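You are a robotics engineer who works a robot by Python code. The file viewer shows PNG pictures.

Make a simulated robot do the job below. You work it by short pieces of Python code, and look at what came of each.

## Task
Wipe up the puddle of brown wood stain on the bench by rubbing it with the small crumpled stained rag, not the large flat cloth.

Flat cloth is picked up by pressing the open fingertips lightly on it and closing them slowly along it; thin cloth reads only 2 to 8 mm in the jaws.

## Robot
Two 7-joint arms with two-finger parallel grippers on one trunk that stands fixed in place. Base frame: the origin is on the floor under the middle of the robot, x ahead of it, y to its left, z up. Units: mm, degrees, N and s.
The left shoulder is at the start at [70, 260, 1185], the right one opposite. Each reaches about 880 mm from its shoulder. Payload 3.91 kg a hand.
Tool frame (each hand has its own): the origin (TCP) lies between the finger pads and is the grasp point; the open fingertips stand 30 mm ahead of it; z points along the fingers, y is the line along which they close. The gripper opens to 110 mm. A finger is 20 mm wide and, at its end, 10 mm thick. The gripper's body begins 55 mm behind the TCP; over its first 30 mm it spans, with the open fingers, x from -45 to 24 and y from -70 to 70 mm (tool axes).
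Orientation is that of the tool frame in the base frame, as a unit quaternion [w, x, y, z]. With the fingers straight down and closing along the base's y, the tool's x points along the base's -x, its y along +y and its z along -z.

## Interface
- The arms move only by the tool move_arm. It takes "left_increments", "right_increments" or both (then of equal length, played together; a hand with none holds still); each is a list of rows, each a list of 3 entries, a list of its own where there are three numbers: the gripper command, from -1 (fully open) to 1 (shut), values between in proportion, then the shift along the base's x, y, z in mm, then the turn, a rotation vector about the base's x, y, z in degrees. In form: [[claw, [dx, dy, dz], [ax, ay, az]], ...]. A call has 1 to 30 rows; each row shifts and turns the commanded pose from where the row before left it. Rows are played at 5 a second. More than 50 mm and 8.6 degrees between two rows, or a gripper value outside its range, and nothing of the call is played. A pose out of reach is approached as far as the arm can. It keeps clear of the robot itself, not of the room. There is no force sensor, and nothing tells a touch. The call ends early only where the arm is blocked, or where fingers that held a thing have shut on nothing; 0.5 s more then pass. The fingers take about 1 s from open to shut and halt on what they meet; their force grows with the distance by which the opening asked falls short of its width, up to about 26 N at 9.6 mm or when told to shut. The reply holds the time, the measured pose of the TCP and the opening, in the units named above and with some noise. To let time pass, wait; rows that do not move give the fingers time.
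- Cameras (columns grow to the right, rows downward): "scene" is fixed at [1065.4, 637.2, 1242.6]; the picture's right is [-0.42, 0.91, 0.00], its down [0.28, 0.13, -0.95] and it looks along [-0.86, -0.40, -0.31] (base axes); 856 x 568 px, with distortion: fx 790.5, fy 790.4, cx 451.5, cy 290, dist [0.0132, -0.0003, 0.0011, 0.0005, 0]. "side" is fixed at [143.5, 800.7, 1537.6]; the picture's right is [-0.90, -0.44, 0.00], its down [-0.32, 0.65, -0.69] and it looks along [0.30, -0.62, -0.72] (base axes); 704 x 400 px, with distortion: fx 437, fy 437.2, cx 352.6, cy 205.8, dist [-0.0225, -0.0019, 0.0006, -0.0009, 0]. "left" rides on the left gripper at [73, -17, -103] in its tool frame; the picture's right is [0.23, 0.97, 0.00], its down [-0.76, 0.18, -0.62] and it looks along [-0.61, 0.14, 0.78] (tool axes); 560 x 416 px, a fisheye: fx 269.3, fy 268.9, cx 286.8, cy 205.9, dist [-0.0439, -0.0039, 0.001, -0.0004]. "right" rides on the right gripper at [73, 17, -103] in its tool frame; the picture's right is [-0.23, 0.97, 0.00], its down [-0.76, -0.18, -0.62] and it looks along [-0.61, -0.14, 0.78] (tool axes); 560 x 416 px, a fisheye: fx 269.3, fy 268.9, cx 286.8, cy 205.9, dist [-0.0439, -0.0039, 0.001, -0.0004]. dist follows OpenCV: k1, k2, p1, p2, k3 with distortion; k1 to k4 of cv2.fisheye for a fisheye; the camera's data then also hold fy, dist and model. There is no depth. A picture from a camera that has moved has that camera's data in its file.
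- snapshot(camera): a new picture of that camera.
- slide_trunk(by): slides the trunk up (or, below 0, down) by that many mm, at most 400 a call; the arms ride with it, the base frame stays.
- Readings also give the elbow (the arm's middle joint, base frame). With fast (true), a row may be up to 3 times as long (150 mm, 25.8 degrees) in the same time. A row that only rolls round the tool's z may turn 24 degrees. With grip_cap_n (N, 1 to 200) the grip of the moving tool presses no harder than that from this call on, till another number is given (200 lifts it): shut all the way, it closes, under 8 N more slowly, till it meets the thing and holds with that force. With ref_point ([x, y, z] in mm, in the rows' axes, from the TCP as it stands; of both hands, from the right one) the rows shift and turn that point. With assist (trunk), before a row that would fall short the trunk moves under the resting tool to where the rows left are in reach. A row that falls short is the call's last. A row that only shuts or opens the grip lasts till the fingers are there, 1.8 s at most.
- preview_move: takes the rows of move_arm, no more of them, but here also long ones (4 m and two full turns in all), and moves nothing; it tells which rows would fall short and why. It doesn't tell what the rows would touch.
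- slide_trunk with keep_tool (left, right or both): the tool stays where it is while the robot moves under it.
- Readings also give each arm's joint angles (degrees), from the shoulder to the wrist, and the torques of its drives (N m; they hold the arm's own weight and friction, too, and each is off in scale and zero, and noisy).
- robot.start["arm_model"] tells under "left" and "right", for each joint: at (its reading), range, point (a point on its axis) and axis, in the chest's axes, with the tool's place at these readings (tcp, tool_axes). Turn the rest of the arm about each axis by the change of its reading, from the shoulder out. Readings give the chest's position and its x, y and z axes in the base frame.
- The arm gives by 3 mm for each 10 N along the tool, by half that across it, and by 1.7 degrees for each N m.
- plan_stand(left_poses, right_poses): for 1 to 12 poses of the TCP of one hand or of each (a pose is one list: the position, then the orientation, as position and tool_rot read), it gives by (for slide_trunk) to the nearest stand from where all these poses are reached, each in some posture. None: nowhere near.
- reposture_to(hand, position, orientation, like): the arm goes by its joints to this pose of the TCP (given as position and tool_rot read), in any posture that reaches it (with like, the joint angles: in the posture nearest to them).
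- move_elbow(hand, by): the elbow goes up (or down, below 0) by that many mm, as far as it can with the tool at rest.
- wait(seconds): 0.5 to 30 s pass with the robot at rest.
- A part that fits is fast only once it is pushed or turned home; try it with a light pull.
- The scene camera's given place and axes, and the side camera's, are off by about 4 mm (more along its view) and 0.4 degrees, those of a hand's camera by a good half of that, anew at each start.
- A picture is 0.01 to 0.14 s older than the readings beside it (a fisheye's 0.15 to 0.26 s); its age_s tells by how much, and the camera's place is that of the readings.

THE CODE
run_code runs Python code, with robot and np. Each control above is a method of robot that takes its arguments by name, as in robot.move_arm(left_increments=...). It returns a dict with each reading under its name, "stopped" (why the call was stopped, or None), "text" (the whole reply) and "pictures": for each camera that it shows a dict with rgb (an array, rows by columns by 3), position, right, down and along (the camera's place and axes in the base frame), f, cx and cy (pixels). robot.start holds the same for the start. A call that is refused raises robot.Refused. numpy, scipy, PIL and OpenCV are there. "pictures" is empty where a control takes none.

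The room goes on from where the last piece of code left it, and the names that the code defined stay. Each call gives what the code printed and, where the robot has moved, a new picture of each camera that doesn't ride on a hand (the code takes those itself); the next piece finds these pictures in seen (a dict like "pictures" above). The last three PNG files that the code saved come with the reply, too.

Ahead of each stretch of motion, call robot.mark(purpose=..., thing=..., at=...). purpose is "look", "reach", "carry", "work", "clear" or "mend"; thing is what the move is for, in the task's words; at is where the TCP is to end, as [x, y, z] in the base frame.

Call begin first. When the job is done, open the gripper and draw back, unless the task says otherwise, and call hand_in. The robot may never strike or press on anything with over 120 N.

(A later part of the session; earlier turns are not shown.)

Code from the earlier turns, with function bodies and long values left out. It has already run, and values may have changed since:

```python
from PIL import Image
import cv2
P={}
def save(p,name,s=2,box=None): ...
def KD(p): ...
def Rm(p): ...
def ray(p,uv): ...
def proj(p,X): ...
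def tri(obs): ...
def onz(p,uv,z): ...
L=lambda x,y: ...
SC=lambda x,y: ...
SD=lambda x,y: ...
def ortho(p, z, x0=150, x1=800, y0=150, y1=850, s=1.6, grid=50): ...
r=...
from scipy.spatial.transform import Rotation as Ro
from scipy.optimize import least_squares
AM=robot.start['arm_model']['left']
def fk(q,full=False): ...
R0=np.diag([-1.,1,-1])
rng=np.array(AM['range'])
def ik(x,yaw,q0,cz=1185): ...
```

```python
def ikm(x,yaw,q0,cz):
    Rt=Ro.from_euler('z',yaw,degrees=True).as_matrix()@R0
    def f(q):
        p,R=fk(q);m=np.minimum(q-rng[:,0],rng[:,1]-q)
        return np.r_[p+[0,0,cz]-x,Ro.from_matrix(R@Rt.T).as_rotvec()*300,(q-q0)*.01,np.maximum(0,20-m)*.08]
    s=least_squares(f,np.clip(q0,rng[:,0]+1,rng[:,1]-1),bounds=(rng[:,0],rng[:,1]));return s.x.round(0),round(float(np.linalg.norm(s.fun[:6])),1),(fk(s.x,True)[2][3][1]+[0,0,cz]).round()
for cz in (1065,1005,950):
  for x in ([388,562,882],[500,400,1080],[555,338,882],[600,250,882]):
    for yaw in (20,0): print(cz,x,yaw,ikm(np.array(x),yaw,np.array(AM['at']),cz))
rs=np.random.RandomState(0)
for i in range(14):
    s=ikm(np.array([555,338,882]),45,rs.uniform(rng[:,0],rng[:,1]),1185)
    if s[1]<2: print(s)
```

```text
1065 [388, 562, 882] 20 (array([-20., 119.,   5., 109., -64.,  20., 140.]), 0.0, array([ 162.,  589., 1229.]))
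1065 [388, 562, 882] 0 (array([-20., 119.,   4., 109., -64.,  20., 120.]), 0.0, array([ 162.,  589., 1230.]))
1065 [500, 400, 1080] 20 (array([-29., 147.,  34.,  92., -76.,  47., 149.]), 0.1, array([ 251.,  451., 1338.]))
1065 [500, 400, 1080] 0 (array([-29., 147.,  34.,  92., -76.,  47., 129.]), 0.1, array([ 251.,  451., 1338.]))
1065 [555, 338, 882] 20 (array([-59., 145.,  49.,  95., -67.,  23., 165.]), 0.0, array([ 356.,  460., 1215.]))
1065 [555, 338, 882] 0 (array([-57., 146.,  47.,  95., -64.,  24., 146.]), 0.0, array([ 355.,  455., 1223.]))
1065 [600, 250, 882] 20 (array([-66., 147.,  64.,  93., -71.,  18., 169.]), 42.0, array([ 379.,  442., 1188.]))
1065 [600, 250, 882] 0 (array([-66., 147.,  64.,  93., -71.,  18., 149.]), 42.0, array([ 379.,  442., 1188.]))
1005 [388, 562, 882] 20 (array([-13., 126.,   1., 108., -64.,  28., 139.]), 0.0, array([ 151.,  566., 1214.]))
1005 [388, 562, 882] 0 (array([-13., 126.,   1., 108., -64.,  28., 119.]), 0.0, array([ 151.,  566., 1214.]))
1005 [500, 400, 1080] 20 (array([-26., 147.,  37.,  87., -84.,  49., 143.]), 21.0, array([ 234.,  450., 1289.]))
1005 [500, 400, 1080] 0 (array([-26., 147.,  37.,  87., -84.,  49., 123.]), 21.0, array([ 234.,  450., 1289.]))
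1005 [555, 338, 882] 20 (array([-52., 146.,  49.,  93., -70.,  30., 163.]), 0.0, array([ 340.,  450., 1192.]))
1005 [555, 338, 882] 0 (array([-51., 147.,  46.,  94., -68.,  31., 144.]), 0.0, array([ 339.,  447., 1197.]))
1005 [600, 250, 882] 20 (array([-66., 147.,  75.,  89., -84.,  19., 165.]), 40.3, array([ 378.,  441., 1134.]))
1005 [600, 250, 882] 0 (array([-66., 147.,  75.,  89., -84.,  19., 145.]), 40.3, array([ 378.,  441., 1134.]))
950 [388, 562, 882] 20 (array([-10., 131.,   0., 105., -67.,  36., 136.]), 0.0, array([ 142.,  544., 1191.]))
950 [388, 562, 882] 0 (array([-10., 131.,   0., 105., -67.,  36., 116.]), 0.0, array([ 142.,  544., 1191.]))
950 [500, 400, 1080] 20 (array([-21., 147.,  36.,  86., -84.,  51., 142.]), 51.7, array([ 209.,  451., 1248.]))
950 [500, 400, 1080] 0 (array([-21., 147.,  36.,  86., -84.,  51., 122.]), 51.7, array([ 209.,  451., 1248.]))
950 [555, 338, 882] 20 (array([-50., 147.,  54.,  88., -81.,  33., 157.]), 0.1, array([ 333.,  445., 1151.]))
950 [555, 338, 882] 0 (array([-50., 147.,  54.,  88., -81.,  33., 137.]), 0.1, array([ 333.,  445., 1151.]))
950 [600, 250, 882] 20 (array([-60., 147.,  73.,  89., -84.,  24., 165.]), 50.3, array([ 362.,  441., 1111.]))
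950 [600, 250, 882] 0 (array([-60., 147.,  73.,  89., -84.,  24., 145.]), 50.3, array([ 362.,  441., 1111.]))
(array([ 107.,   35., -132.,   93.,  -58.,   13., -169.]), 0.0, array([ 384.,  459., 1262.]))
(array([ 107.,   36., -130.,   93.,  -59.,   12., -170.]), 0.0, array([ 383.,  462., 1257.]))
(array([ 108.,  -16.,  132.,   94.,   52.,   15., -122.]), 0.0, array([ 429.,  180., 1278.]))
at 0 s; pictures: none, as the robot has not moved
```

```python
qa=np.array([115,55,-125,100,-60,15,140.])
for cz in (1185,):
  for x,yaw in (([388,562,1030],30),([388,562,882],30),([388,562,1100],25),([470,410,1100],-40),([480,400,882],-40),([555,338,882],-40),([610,250,882],-40)):
    print(cz,x,yaw,ikm(np.array(x),yaw,qa,cz))
qb=np.array([115,20,125,100,50,15,-120.])
for x,yaw in (([388,562,1030],35),([388,562,882],35),([388,562,1100],35),([470,410,1100],50),([480,400,882],50),([555,338,882],50),([610,250,882],50)):
    print('B',x,yaw,ikm(np.array(x),yaw,qb,1185))
q1=ikm(np.array([388,562,1030]),30,qa,1185)[0]
for t in np.linspace(0,1,9):
    p,R=fk(np.array(AM['at'])*(1-t)+q1*t);print(round(t,2),(p+[0,0,1185]).round(),R[:,2].round(2))
```

```text
1185 [388, 562, 1030] 30 (array([ 148.,   70., -147.,  105.,  -84.,   16.,  147.]), 21.4, array([ 171.,  609., 1297.]))
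1185 [388, 562, 882] 30 (array([ 116.,   78., -130.,  104.,  -74.,    1.,  145.]), 0.0, array([ 171.,  625., 1212.]))
1185 [388, 562, 1100] 25 (array([ 152.,   63., -147.,  103.,  -84.,   23.,  144.]), 53.4, array([ 179.,  590., 1337.]))
1185 [470, 410, 1100] -40 (array([ 143.,   47., -137.,  108.,  -76.,   30.,  100.]), 0.0, array([ 253.,  522., 1389.]))
1185 [480, 400, 882] -40 (array([ 108.,   51., -128.,  107.,  -65.,    4.,  103.]), 0.0, array([ 318.,  540., 1246.]))
1185 [555, 338, 882] -40 (array([ 105.,   37., -127.,   92.,  -62.,   11.,  104.]), 0.0, array([ 382.,  465., 1251.]))
1185 [610, 250, 882] -40 (array([ 103.,   21., -127.,   78.,  -60.,   18.,  108.]), 0.0, array([ 427.,  373., 1246.]))
B [388, 562, 1030] 35 (array([ 119.,    6.,  100.,  109.,   68.,   23., -171.]), 0.0, array([ 400.,  328., 1360.]))
B [388, 562, 882] 35 (array([  99.,    9.,  109.,  105.,   68.,    4., -169.]), 0.0, array([ 436.,  349., 1236.]))
B [388, 562, 1100] 35 (array([ 128.,    4.,   98.,  106.,   68.,   33., -169.]), 0.0, array([ 369.,  319., 1411.]))
B [470, 410, 1100] 50 (array([ 140.,  -10.,  129.,  110.,   46.,   37., -138.]), 0.0, array([ 327.,  221., 1462.]))
B [480, 400, 882] 50 (array([ 110.,  -10.,  130.,  108.,   50.,    8., -134.]), 0.0, array([ 432.,  218., 1293.]))
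B [555, 338, 882] 50 (array([ 107.,  -16.,  132.,   94.,   52.,   15., -117.]), 0.0, array([ 429.,  179., 1277.]))
B [610, 250, 882] 50 (array([105., -22., 133.,  79.,  56.,  20., -98.]), 0.0, array([ 423.,  140., 1257.]))
0.0 [ 434.  460. 1167.] [ 0.  0. -1.]
0.12 [ 369.  560. 1169.] [ 0.11 -0.04 -0.99]
0.25 [ 312.  612. 1122.] [ 0.18 -0.14 -0.97]
0.38 [ 291.  615. 1051.] [ 0.21 -0.27 -0.94]
0.5 [306. 585. 989.] [ 0.18 -0.39 -0.9 ]
0.62 [340. 544. 953.] [ 0.12 -0.44 -0.89]
0.75 [374. 516. 948.] [ 0.05 -0.39 -0.92]
0.88 [399. 518. 970.] [ 0.01 -0.24 -0.97]
1.0 [ 405.  556. 1019.] [ 0.02 -0.01 -1.  ]
at 0 s; pictures: none, as the robot has not moved
```

```python
for x,yaw in (([430,500,1070],15),([420,510,1050],20),([420,510,1030],20),([410,530,1000],25),([395,555,970],30),([390,560,940],30),([450,470,1100],0)):
    s=ikm(np.array(x),yaw,qa,1185);print(x,yaw,s)
    pp=np.array([fk(np.array(AM['at'])*(1-t)+s[0]*t)[0]+[0,0,1185] for t in np.linspace(0,1,21)]);print('    minz',pp[:,2].min().round(),'minx',pp[:,0].min().round(),'maxy',pp[:,1].max().round())
def quat(yaw):
    q=Ro.from_matrix(Ro.from_euler('z',yaw,degrees=True).as_matrix()@R0).as_quat();return [float(q[3]),*map(float,q[:3])]
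print(robot.plan_stand(left_poses=[[390,560,882]+quat(30),[390,560,1050]+quat(30),[610,260,882]+quat(-40)])['text'])
```

```text
[430, 500, 1070] 15 (array([ 146.,   60., -141.,  107.,  -84.,   24.,  141.]), 0.0, array([ 203.,  580., 1341.]))
    minz 970.0 minx 309.0 maxy 595.0
[420, 510, 1050] 20 (array([ 146.,   64., -142.,  108.,  -84.,   21.,  145.]), 0.0, array([ 194.,  591., 1324.]))
    minz 964.0 minx 303.0 maxy 601.0
[420, 510, 1030] 20 (array([ 141.,   66., -138.,  109.,  -84.,   18.,  146.]), 0.0, array([ 197.,  596., 1307.]))
    minz 956.0 minx 302.0 maxy 604.0
[410, 530, 1000] 25 (array([ 138.,   70., -138.,  108.,  -84.,   14.,  147.]), 0.0, array([ 186.,  608., 1282.]))
    minz 941.0 minx 294.0 maxy 613.0
[395, 555, 970] 30 (array([ 136.,   75., -138.,  107.,  -84.,   10.,  148.]), 0.0, array([ 168.,  620., 1255.]))
    minz 928.0 minx 285.0 maxy 626.0
[390, 560, 940] 30 (array([ 128.,   77., -133.,  106.,  -83.,    6.,  146.]), 0.0, array([ 165.,  624., 1234.]))
    minz 911.0 minx 283.0 maxy 633.0
[450, 470, 1100] 0 (array([ 147.,   54., -140.,  105.,  -82.,   29.,  129.]), 0.0, array([ 222.,  554., 1372.]))
    minz 984.0 minx 321.0 maxy 587.0
by: 0.0
at 0 s; pictures: scene, side
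```

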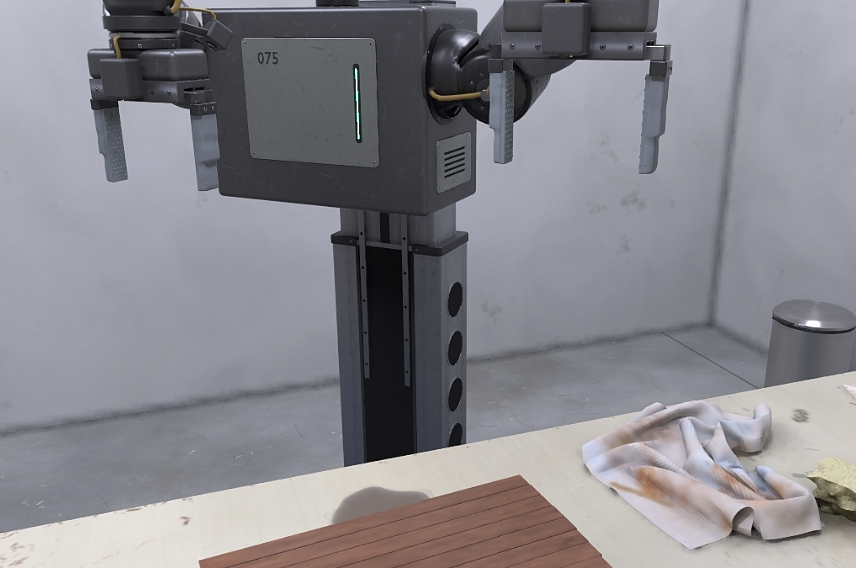

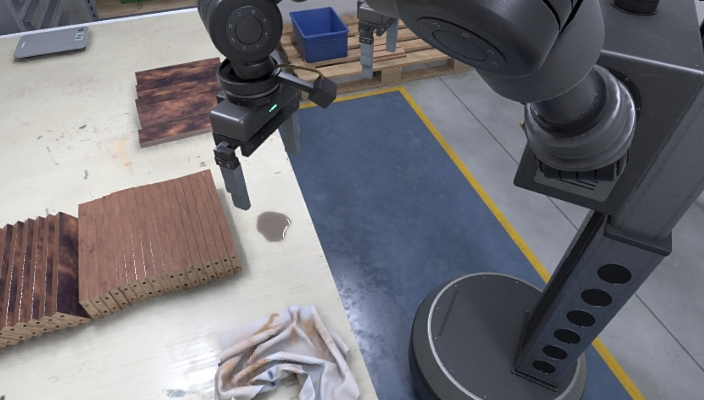

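```python
robot.mark(purpose='reach',thing='small crumpled stained rag',at=[390,560,882])
try:
    r=robot.reposture_to(hand='left',position=[420,508,1050],orientation=quat(20),like=[146,63,-143,108,-82,21,145])
    print(r['text'])
    L1=robot.snapshot(camera='left')['pictures']['left'];save(L1,'l.png')
    Image.fromarray(ortho(L1,852)).save('r.png')
except robot.Refused as e: print('refused',e)
```

```text
time_s: 6.4
left_position: [419.7, 508.5, 1049.9]
left_tool_rot: [-0.003, -0.172, 0.985, -0.002]
left_grip_width: 110.0
left_joint angles: [146.4, 63.1, -142.8, 108.7, -83.0, 21.4, 145.6]
left_joint torques: [13.29, -15.25, 6.98, -2.28, -0.03, -0.24, 0.06]
left_elbow: [197.3, 587.3, 1329.7]
right_position: [456.4, 36.2, 1122.6]
right_tool_rot: [0.0, -0.001, 1.0, 0.0]
right_grip_width: 110.0
right_joint angles: [129.3, -5.1, -104.9, 91.1, -70.1, 38.7, -172.1]
right_joint torques: [19.32, 4.98, 5.11, -5.49, -0.01, -0.05, -0.01]
right_elbow: [366.8, -200.5, 1417.5]
trunk travel left (down, up): [-695.0, 245.0]
chest position: [0.3, -0.7, 1184.9]
chest axes: [[1.0, 0.0, -0.0002], [0.0, 1.0, -0.0001], [0.0002, 0.0001, 1.0]]
at 6 s; pictures: scene, side, l.png, r.png
```

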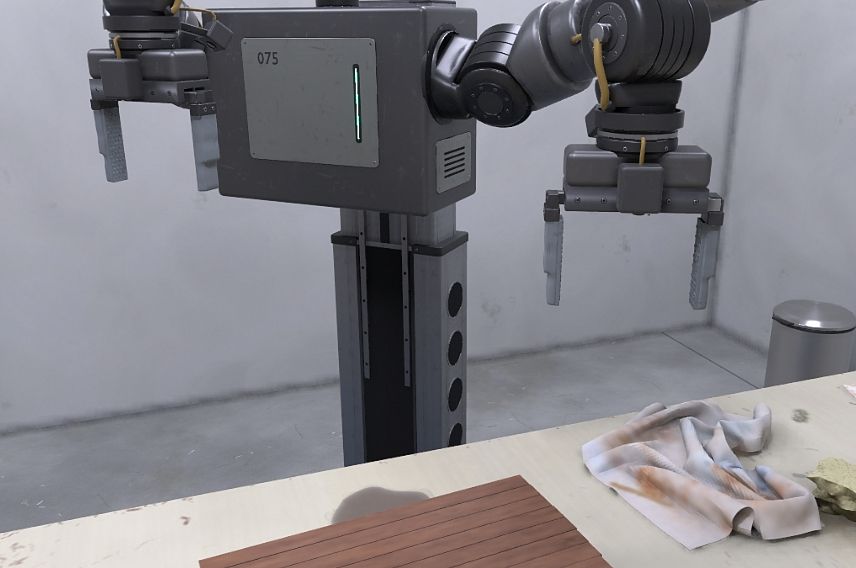

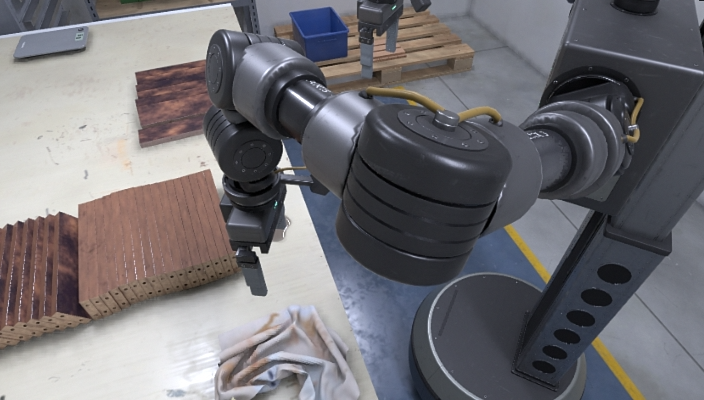

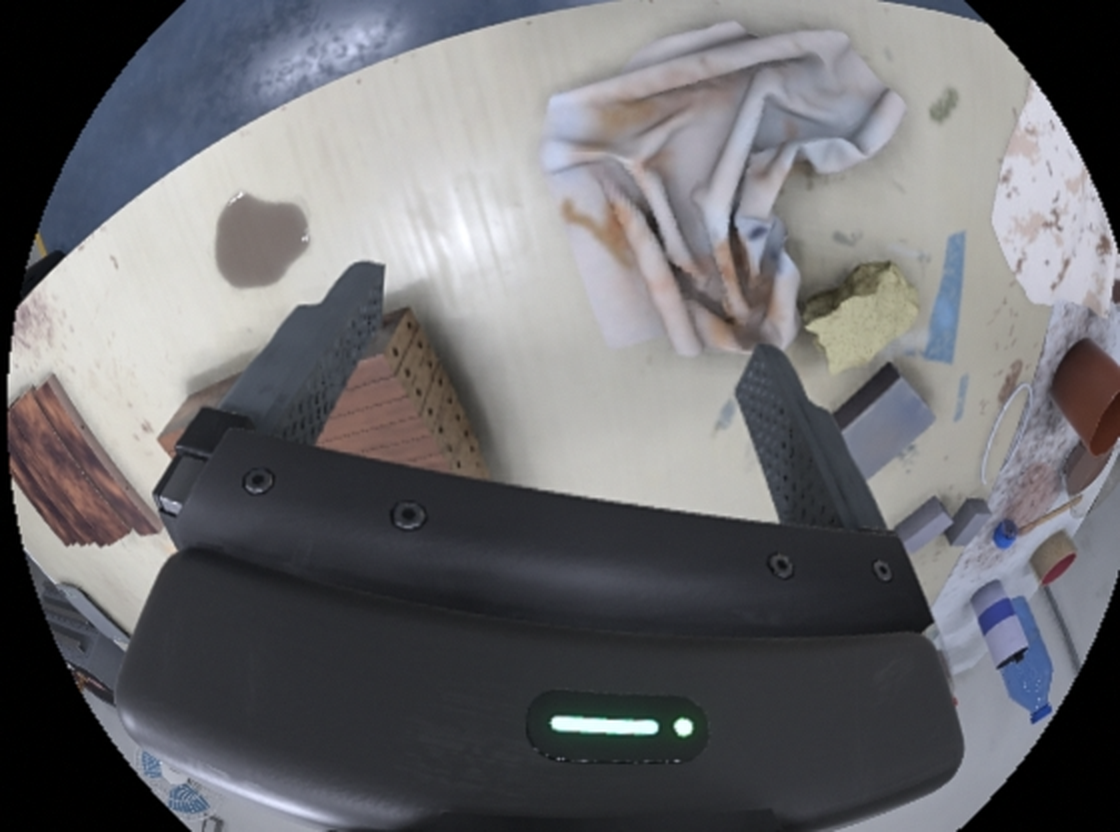

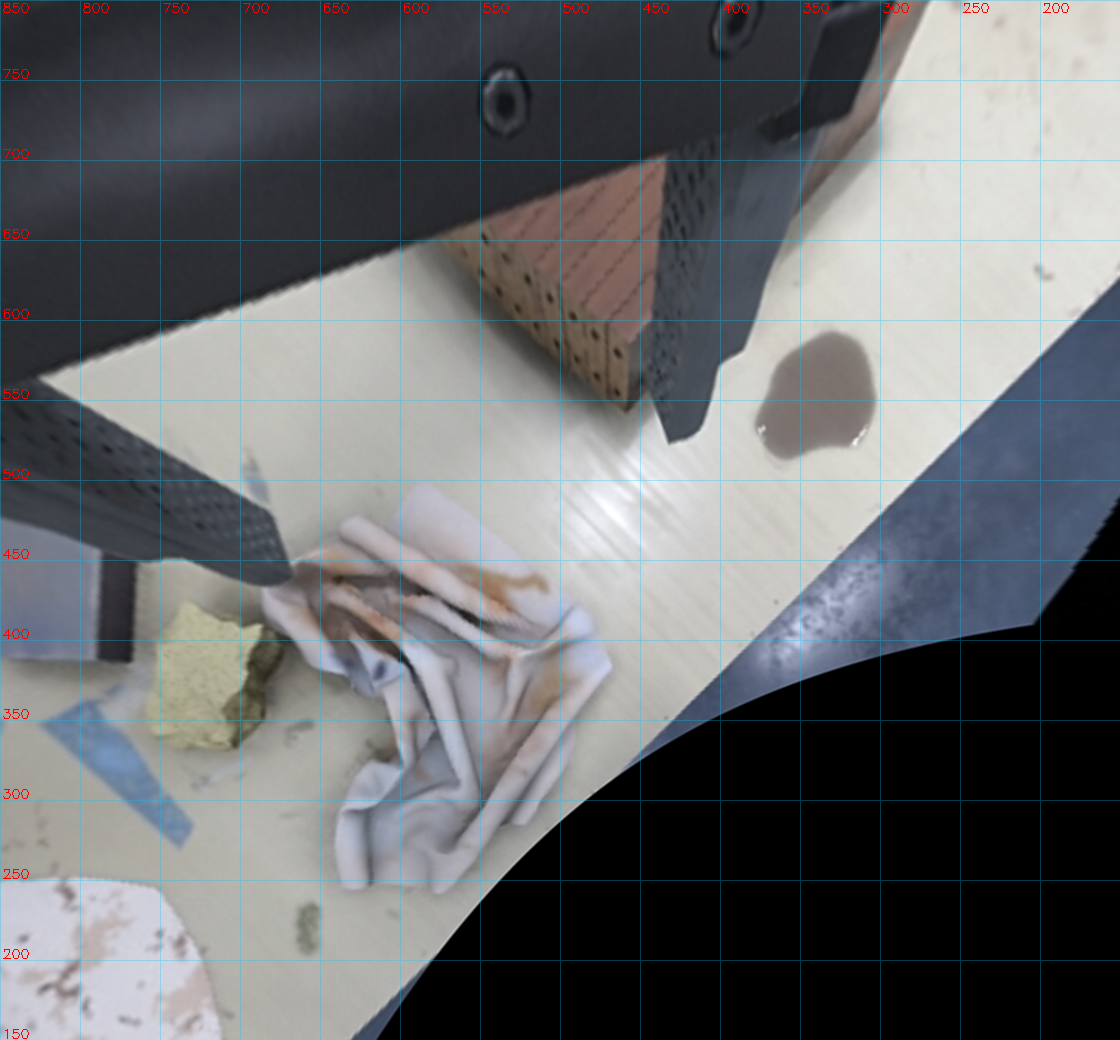

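```python
cams={'L1':L1,'L0':P['left'],'R':P['right'],'SD':P['side'],'SC':P['scene']}
feats={'puddleA':(520,360,22,['L0','R','SD']),'puddleB':(585,345,20,['L0','R','SD']),'spot':(630,198,16,['L0','SD','SC']),'grey':(343,665,16,['L0','SC']),'green':(220,658,22,['SC']),'tape1':(280,738,20,['L0']),'tape2':(350,810,20,['L0']),'cl':(240,750,25,['L0']),'dot':(424,365,10,['L0','R','SD']),'bc':(545,459,10,['L0']),'ragc':(496,588,16,['L0','SC']),'streak':(436,515,16,['L0','SD','SC'])}
obs=[];X0={}
for k,(x,y,h,cs) in feats.items():
    g=lambda p,hh:cv2.GaussianBlur(ortho(p,851,x-hh,x+hh,y-hh,y+hh,4,0),(0,0),3)
    T=g(L1,h);obs.append((k,'L1',proj(L1,[x,y,851])[0]));X0[k]=[x,y]
    for c in cs:
        m=cv2.matchTemplate(g(cams[c],h+14),T,cv2.TM_CCOEFF_NORMED);_,v,_,loc=cv2.minMaxLoc(m)
        dx,dy=14-loc[1]/4,14-loc[0]/4;print(k,c,round(v,2),dx,dy)
        if v>.6 and max(abs(dx),abs(dy))<13: obs.append((k,c,proj(cams[c],[x+dx,y+dy,851])[0]))
ks=list(X0);grp={'L1':0,'L0':0,'R':1,'SD':2,'SC':3}
def adj(p,e):
    R=Rm(p);R2=Ro.from_rotvec(np.radians(e[3:])).as_matrix()@R;q=dict(p);q['position']=p['position']+e[:3]@R;q['right'],q['down'],q['along']=R2;return q
sig=np.array([[1.6,1.6,2.2,.16,.16,.16]]*2+[[3,3,4,.28,.28,.28]]*2+[[.4,.4,.4,.1,.1,.1]]*2)
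def f(v):
    z=v[0];E=v[1:37].reshape(6,6);XY=v[37:].reshape(-1,2);res=[(E/sig).ravel()]
    for k,c,uv in obs:
        e=E[grp[c]]+(E[4] if c=='L0' else E[5] if c=='L1' else 0)
        res.append((proj(adj(cams[c],e),[*XY[ks.index(k)],z+(3 if k in('ragc','streak') else 0)])[0]-uv)/.4)
    return np.concatenate(res)
s=least_squares(f,np.r_[851,np.zeros(36),np.ravel([X0[k] for k in ks])],loss='soft_l1')
print(s.x[0],np.sqrt(np.linalg.inv(s.jac.T@s.jac)[0,0]));E=s.x[1:37].reshape(6,6);print(E.round(2))
print(robot.preview_move(left_increments=[[-1,[-25,42,-85],[0,0,10]],[-1,[-3,5,-84],[0,0,0]],[1,[8,-12,100],[0,0,0]],[1,[40,-70,100],[0,0,-30]],[1,[50,-75,0],[0,0,-40]],[1,[60,-55,-195],[0,0,0]],[1,[70,-65,0],[0,0,0]],[1,[-30,-30,0],[0,0,0]],[1,[-130,120,0],[0,0,0]]])['text'])
```

```text
puddleA L0 0.99 0.75 -1.5
puddleA R 0.99 1.75 -1.0
puddleA SD 0.95 6.75 2.25
puddleB L0 1.0 1.0 -1.75
puddleB R 1.0 3.0 -1.25
puddleB SD 1.0 5.75 -0.25
spot L0 0.81 -0.25 -3.5
spot SD 0.98 7.75 -1.0
spot SC 0.95 3.75 -5.25
grey L0 0.98 -1.0 0.5
grey SC 0.7 -4.25 11.5
green SC 0.99 -9.75 -0.5
tape1 L0 1.0 -1.75 1.0
tape2 L0 0.99 -1.25 1.5
cl L0 0.99 -1.5 0.75
dot L0 0.97 0.0 -2.0
dot R 0.98 0.25 -3.25
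dot SD 0.97 4.0 -1.0
bc L0 0.97 0.25 0.0
ragc L0 0.96 -1.0 0.5
ragc SC 0.62 -5.0 -1.25
streak L0 0.98 -0.5 -0.5
streak SD 0.98 3.25 0.25
streak SC 0.55 -5.0 -2.0
846.9097619095324 2.307948840749426
[[ 0.17  0.83 -1.4   0.05 -0.15 -0.  ]
 [-0.37 -0.42  1.33 -0.05  0.1   0.  ]
 [ 0.51  1.01 -1.47  0.12 -0.21 -0.17]
 [ 1.74  0.76  0.09  0.29 -0.01 -0.05]
 [ 0.02  0.03  0.17  0.03 -0.01 -0.03]
 [-0.01  0.02 -0.22 -0.01 -0.03  0.03]]
every row is in reach
at 6 s; pictures: scene, side
```

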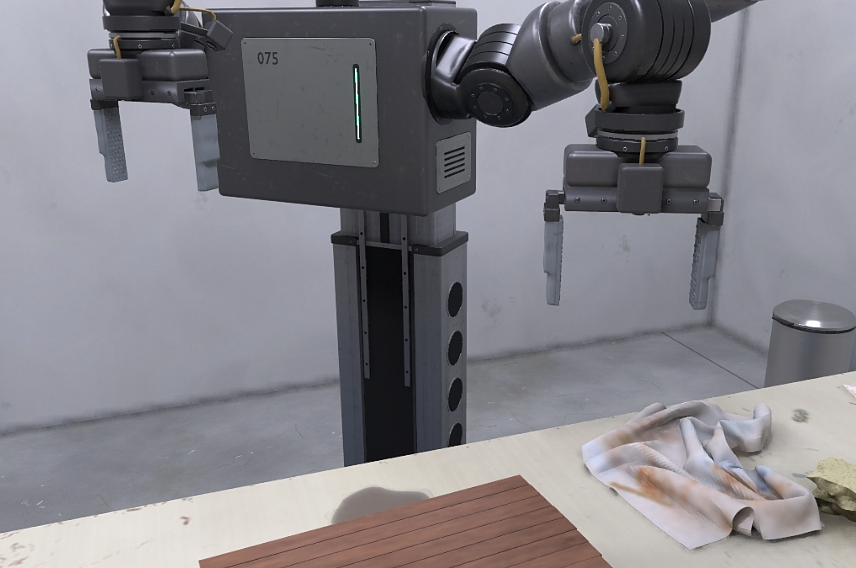

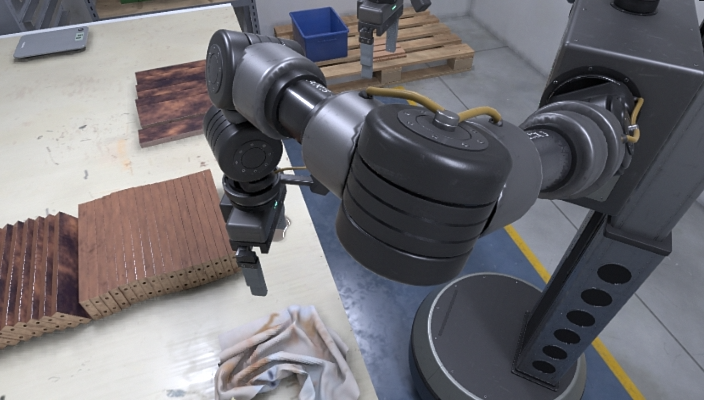

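```python
from scipy.interpolate import PchipInterpolator
cur=np.array([420,508,1050,20,-1.])  # x y z yaw claw as commanded
def plan(wps,n,ease=True):
    W=np.vstack([cur,np.array(wps,float)]);d=np.r_[0,np.cumsum(np.linalg.norm(np.diff(W[:,:3],axis=0),axis=1)+1e-3)]
    t=np.linspace(0,1,n+1)
    if ease: t=.35*t+.65*(1-np.cos(np.pi*t))/2
    return PchipInterpolator(d/d[-1],W)(t)
def rows(Q): return [[float(np.clip(b[4],-1,1)),[float(v) for v in (b-a)[:3]],[0,0,float(b[3]-a[3])]] for a,b in zip(Q[:-1],Q[1:])]
def show(r): print(r['stopped'],'t',r['time_s'],'cmd',cur.round(1),'pos',r['left_position'],r['left_tool_rot'],'w',r['left_grip_width'],'\n  q',r['left_joint angles'],'tq',r['left_joint torques'],r['chest position'])
def play(Q,**k):
    global cur
    r=robot.move_arm(left_increments=rows(Q),**k);cur=Q[-1].copy();show(r);return r
robot.mark(purpose='reach',thing='small crumpled stained rag',at=[390,560,883])
Q=plan([[395,550,960,29,-.66],[390,560,920,30,-.66],[390,560,883,30,-.66]],11)
pv=robot.preview_move(left_increments=rows(Q))['text'];print(pv)
if 'every row' in pv:
    r=play(Q)
    L2=robot.snapshot(camera='left')['pictures']['left'];save(L2,'l.png')
    save(robot.snapshot(camera='scene')['pictures']['scene'],'r.png',4,(556,330,856,568))
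```

```text
every row is in reach
None t 9.3 cmd [ 3.90e+02  5.60e+02  8.83e+02  3.00e+01 -7.00e-01] pos [391.0, 560.2, 883.7] [0.001, -0.259, 0.966, 0.0] w 91.0 
  q [116.6, 77.4, -131.3, 104.7, -73.9, 1.6, 145.6] tq [12.24, -8.92, 6.9, -0.42, 0.05, -0.22, 0.05] [-0.9, 0.3, 1186.1]
at 9 s; pictures: scene, side, l.png, r.png
```

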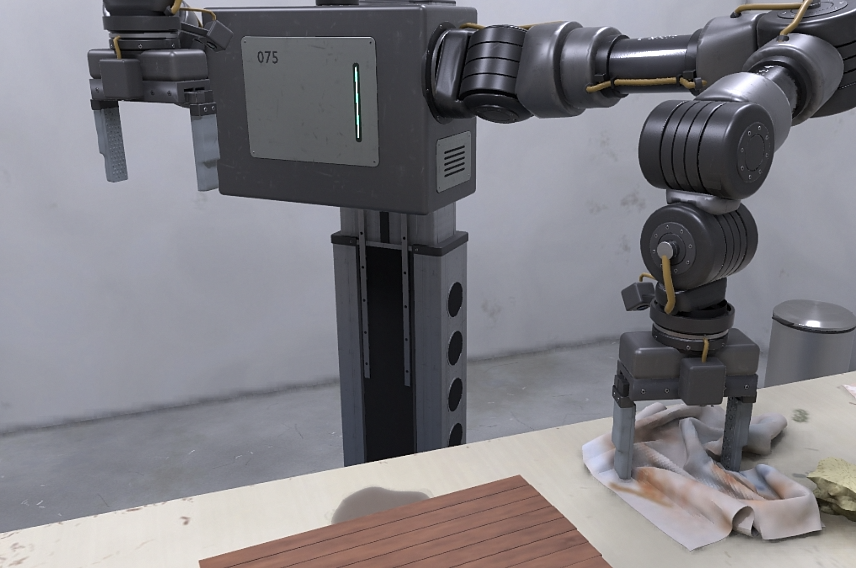

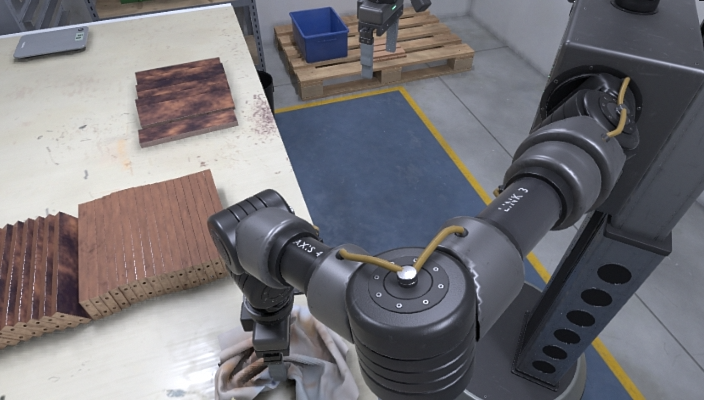

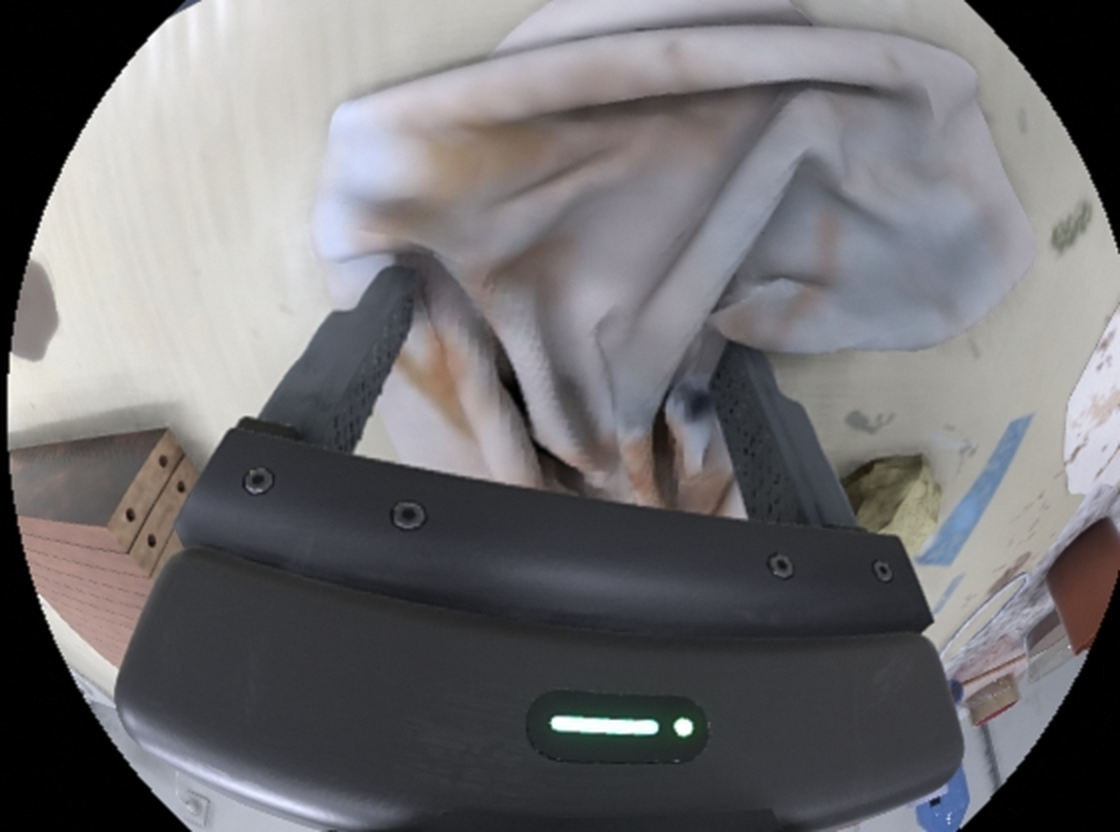

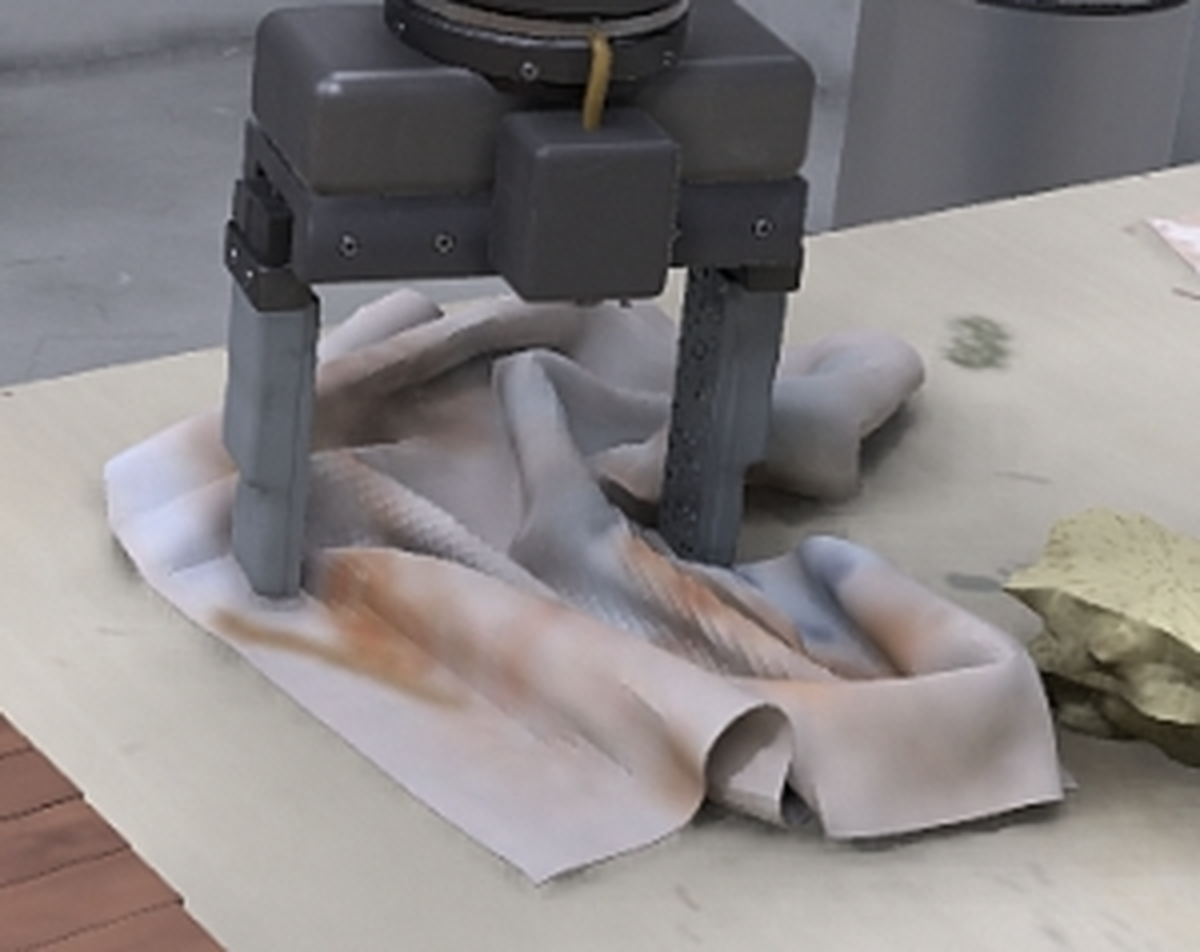

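```python
np.set_printoptions(suppress=True)
print(r['chest axes'])
robot.mark(purpose='reach',thing='small crumpled stained rag',at=[390,560,883])
Q=np.array([np.r_[cur[:4],c] for c in list(np.linspace(cur[4],1,11))+[1,1]])
r=play(Q)
L3=robot.snapshot(camera='left')['pictures']['left'];save(L3,'l.png')
save(robot.snapshot(camera='scene')['pictures']['scene'],'r.png',4,(556,330,856,568))
```

```text
[[1.0, 0.0, 0.0], [0.0, 1.0, -0.0002], [0.0, 0.0002, 1.0]]
None t 18.6 cmd [390. 560. 883.  30.   1.] pos [391.1, 560.2, 884.1] [-0.001, -0.258, 0.966, 0.003] w 4.4 
  q [116.5, 77.2, -131.2, 104.6, -74.1, 1.6, 145.7] tq [12.02, -9.99, 7.06, -0.13, -0.02, -0.31, 0.05] [-0.8, 0.2, 1186.1]
at 19 s; pictures: scene, side, l.png, r.png
```

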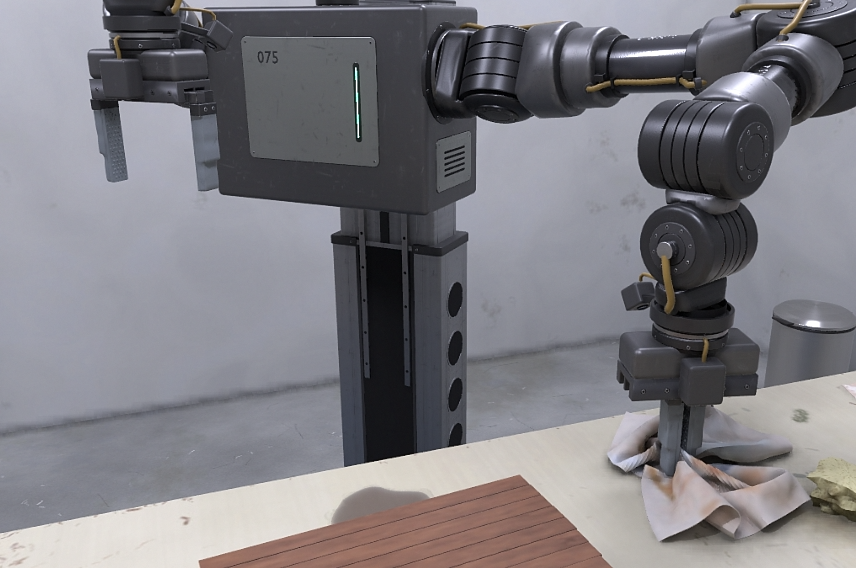

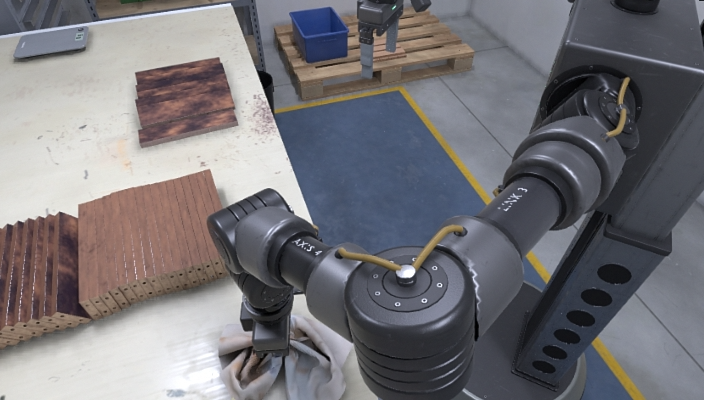

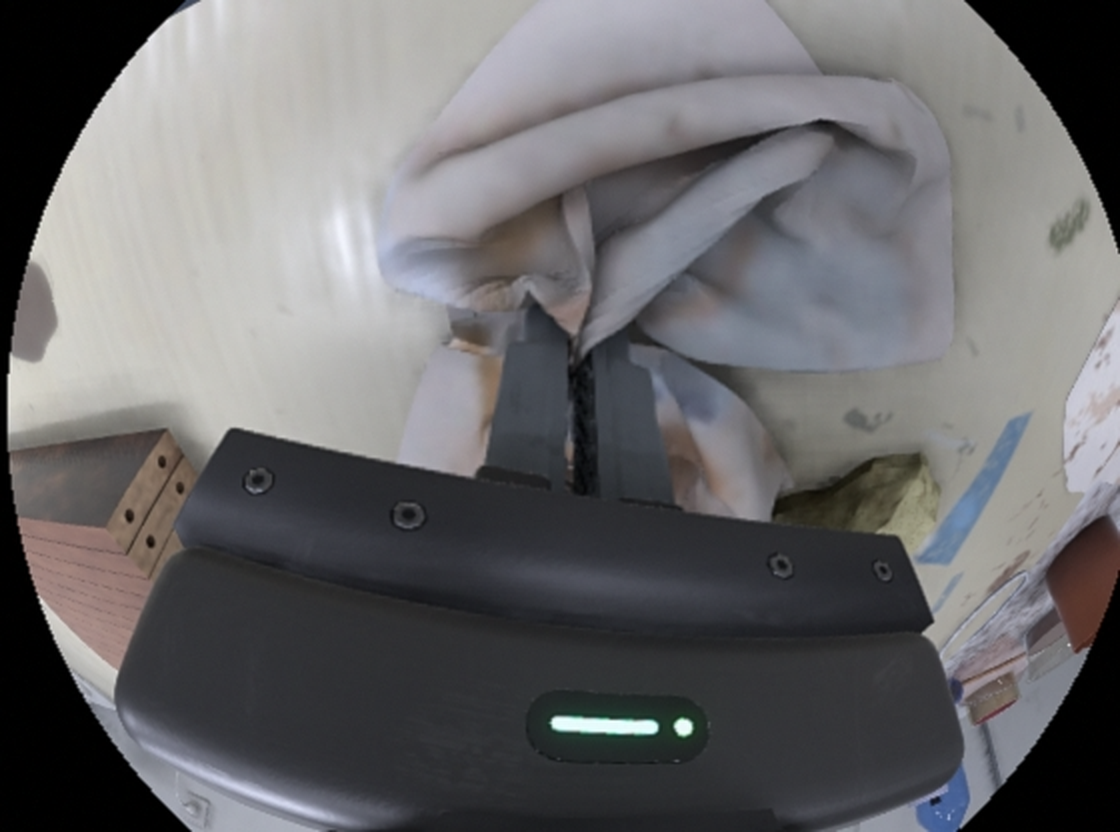

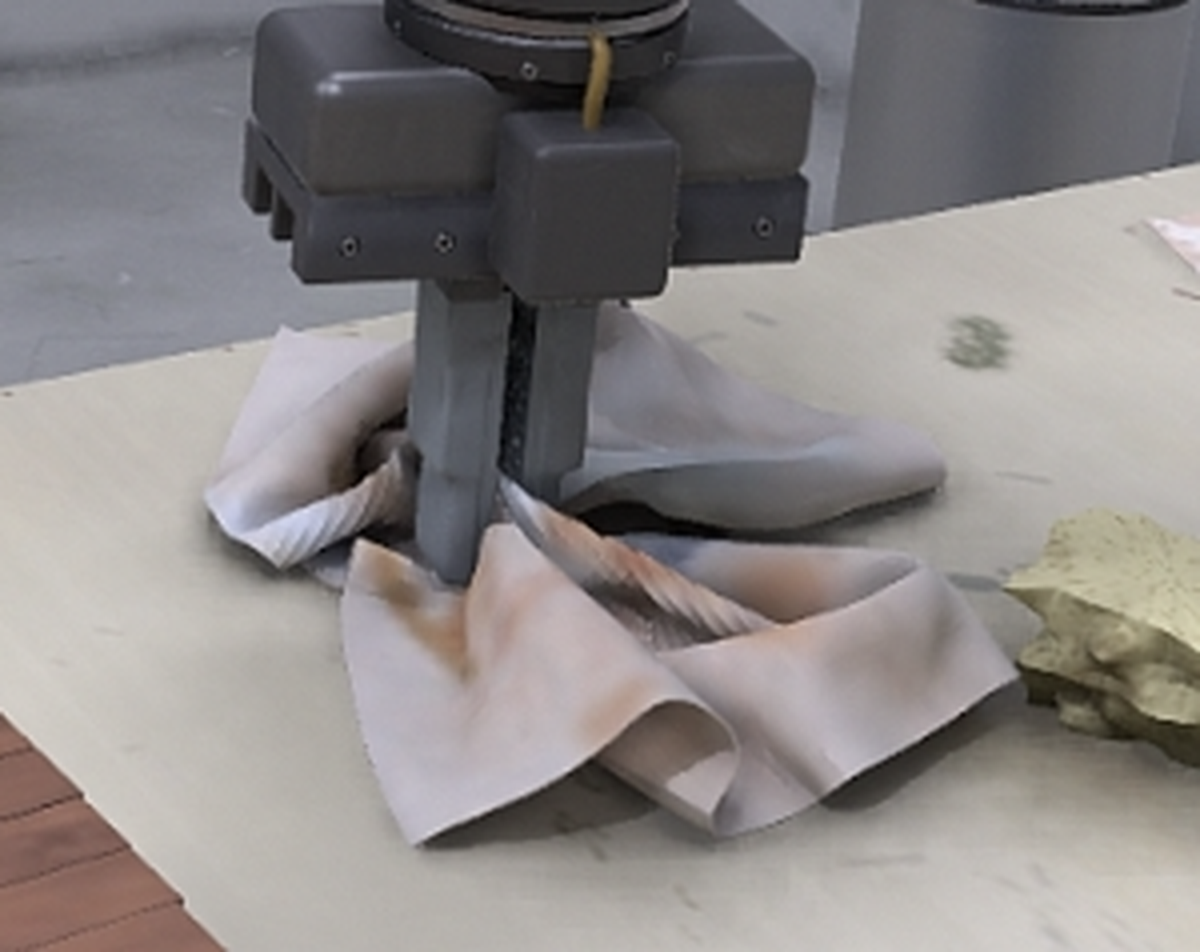

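```python
robot.mark(purpose='carry',thing='small crumpled stained rag',at=[470,405,1020])
Q=plan([[392,556,930,30,1],[405,525,995,20,1],[435,465,1025,-12,1],[470,405,1020,-40,1]],16)
pv=robot.preview_move(left_increments=rows(Q))['text'];print(pv,np.abs(np.diff(Q[:,3])).max())
def look(box=(250,300,700,568),s=3):
    global LL,SS
    LL=robot.snapshot(camera='left')['pictures']['left'];save(LL,'l.png')
    SS=robot.snapshot(camera='scene')['pictures']['scene'];save(SS,'s.png',s,box)
    global RR
    RR=robot.snapshot(camera='right')['pictures']['right'];save(RR,'r.png',5,(360,10,560,230))
if 'every row' in pv:
    r=play(Q);look()
```

```text
every row is in reach 11.034775495365759
Traceback (most recent call last):
  File "code14", line 12, in <module>
    r=play(Q);look()
  File "code12", line 13, in play
    r=robot.move_arm(left_increments=rows(Q),**k);cur=Q[-1].copy();show(r);return r
Refused: row 9 steps farther than a row can; nothing moved
at 19 s; pictures: scene, side
```

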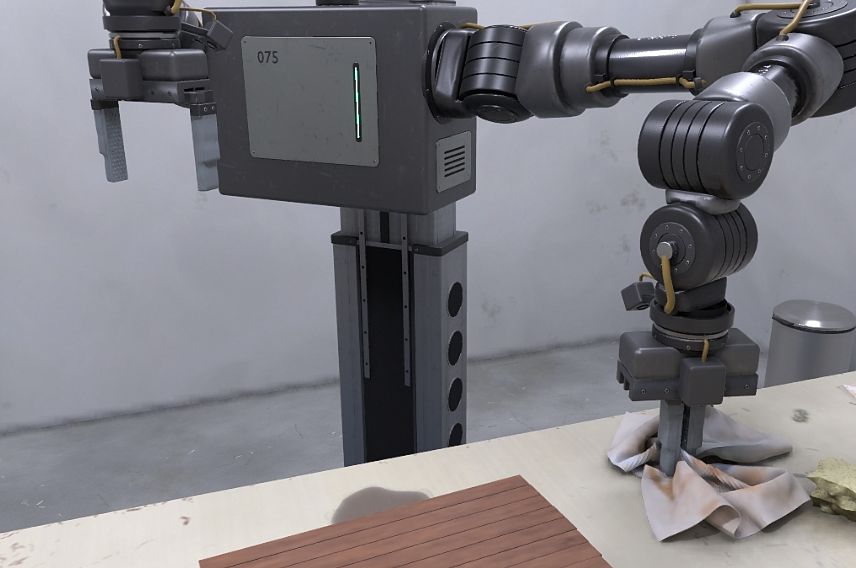

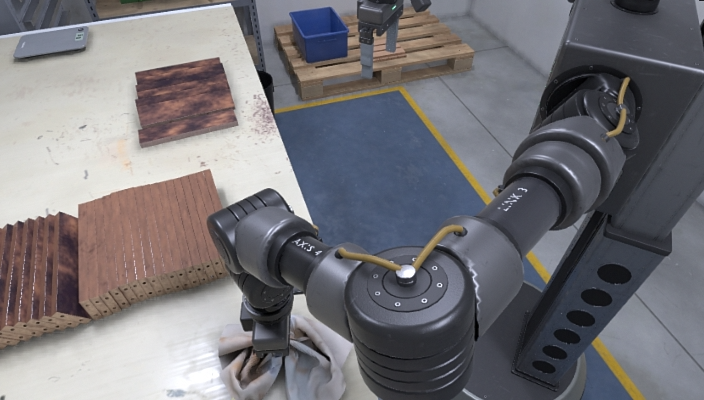

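```python
Q=plan([[392,556,930,30,1],[405,525,995,16,1],[435,465,1025,-12,1],[470,405,1020,-40,1]],20)
print(np.abs(np.diff(Q[:,3])).max())
r=play(Q);look((300,250,750,568))
```

```text
7.265512509016034
None t 23.1 cmd [ 470.  405. 1020.  -40.    1.] pos [469.2, 404.5, 1020.0] [0.0, 0.341, 0.94, -0.002] w 4.1 
  q [130.3, 51.3, -131.5, 111.8, -73.5, 19.4, 104.4] tq [17.55, -8.55, 7.13, -2.02, -0.02, -0.21, 0.05] [-0.7, 0.3, 1185.7]
at 24 s; pictures: scene, side, l.png, s.png, r.png
```

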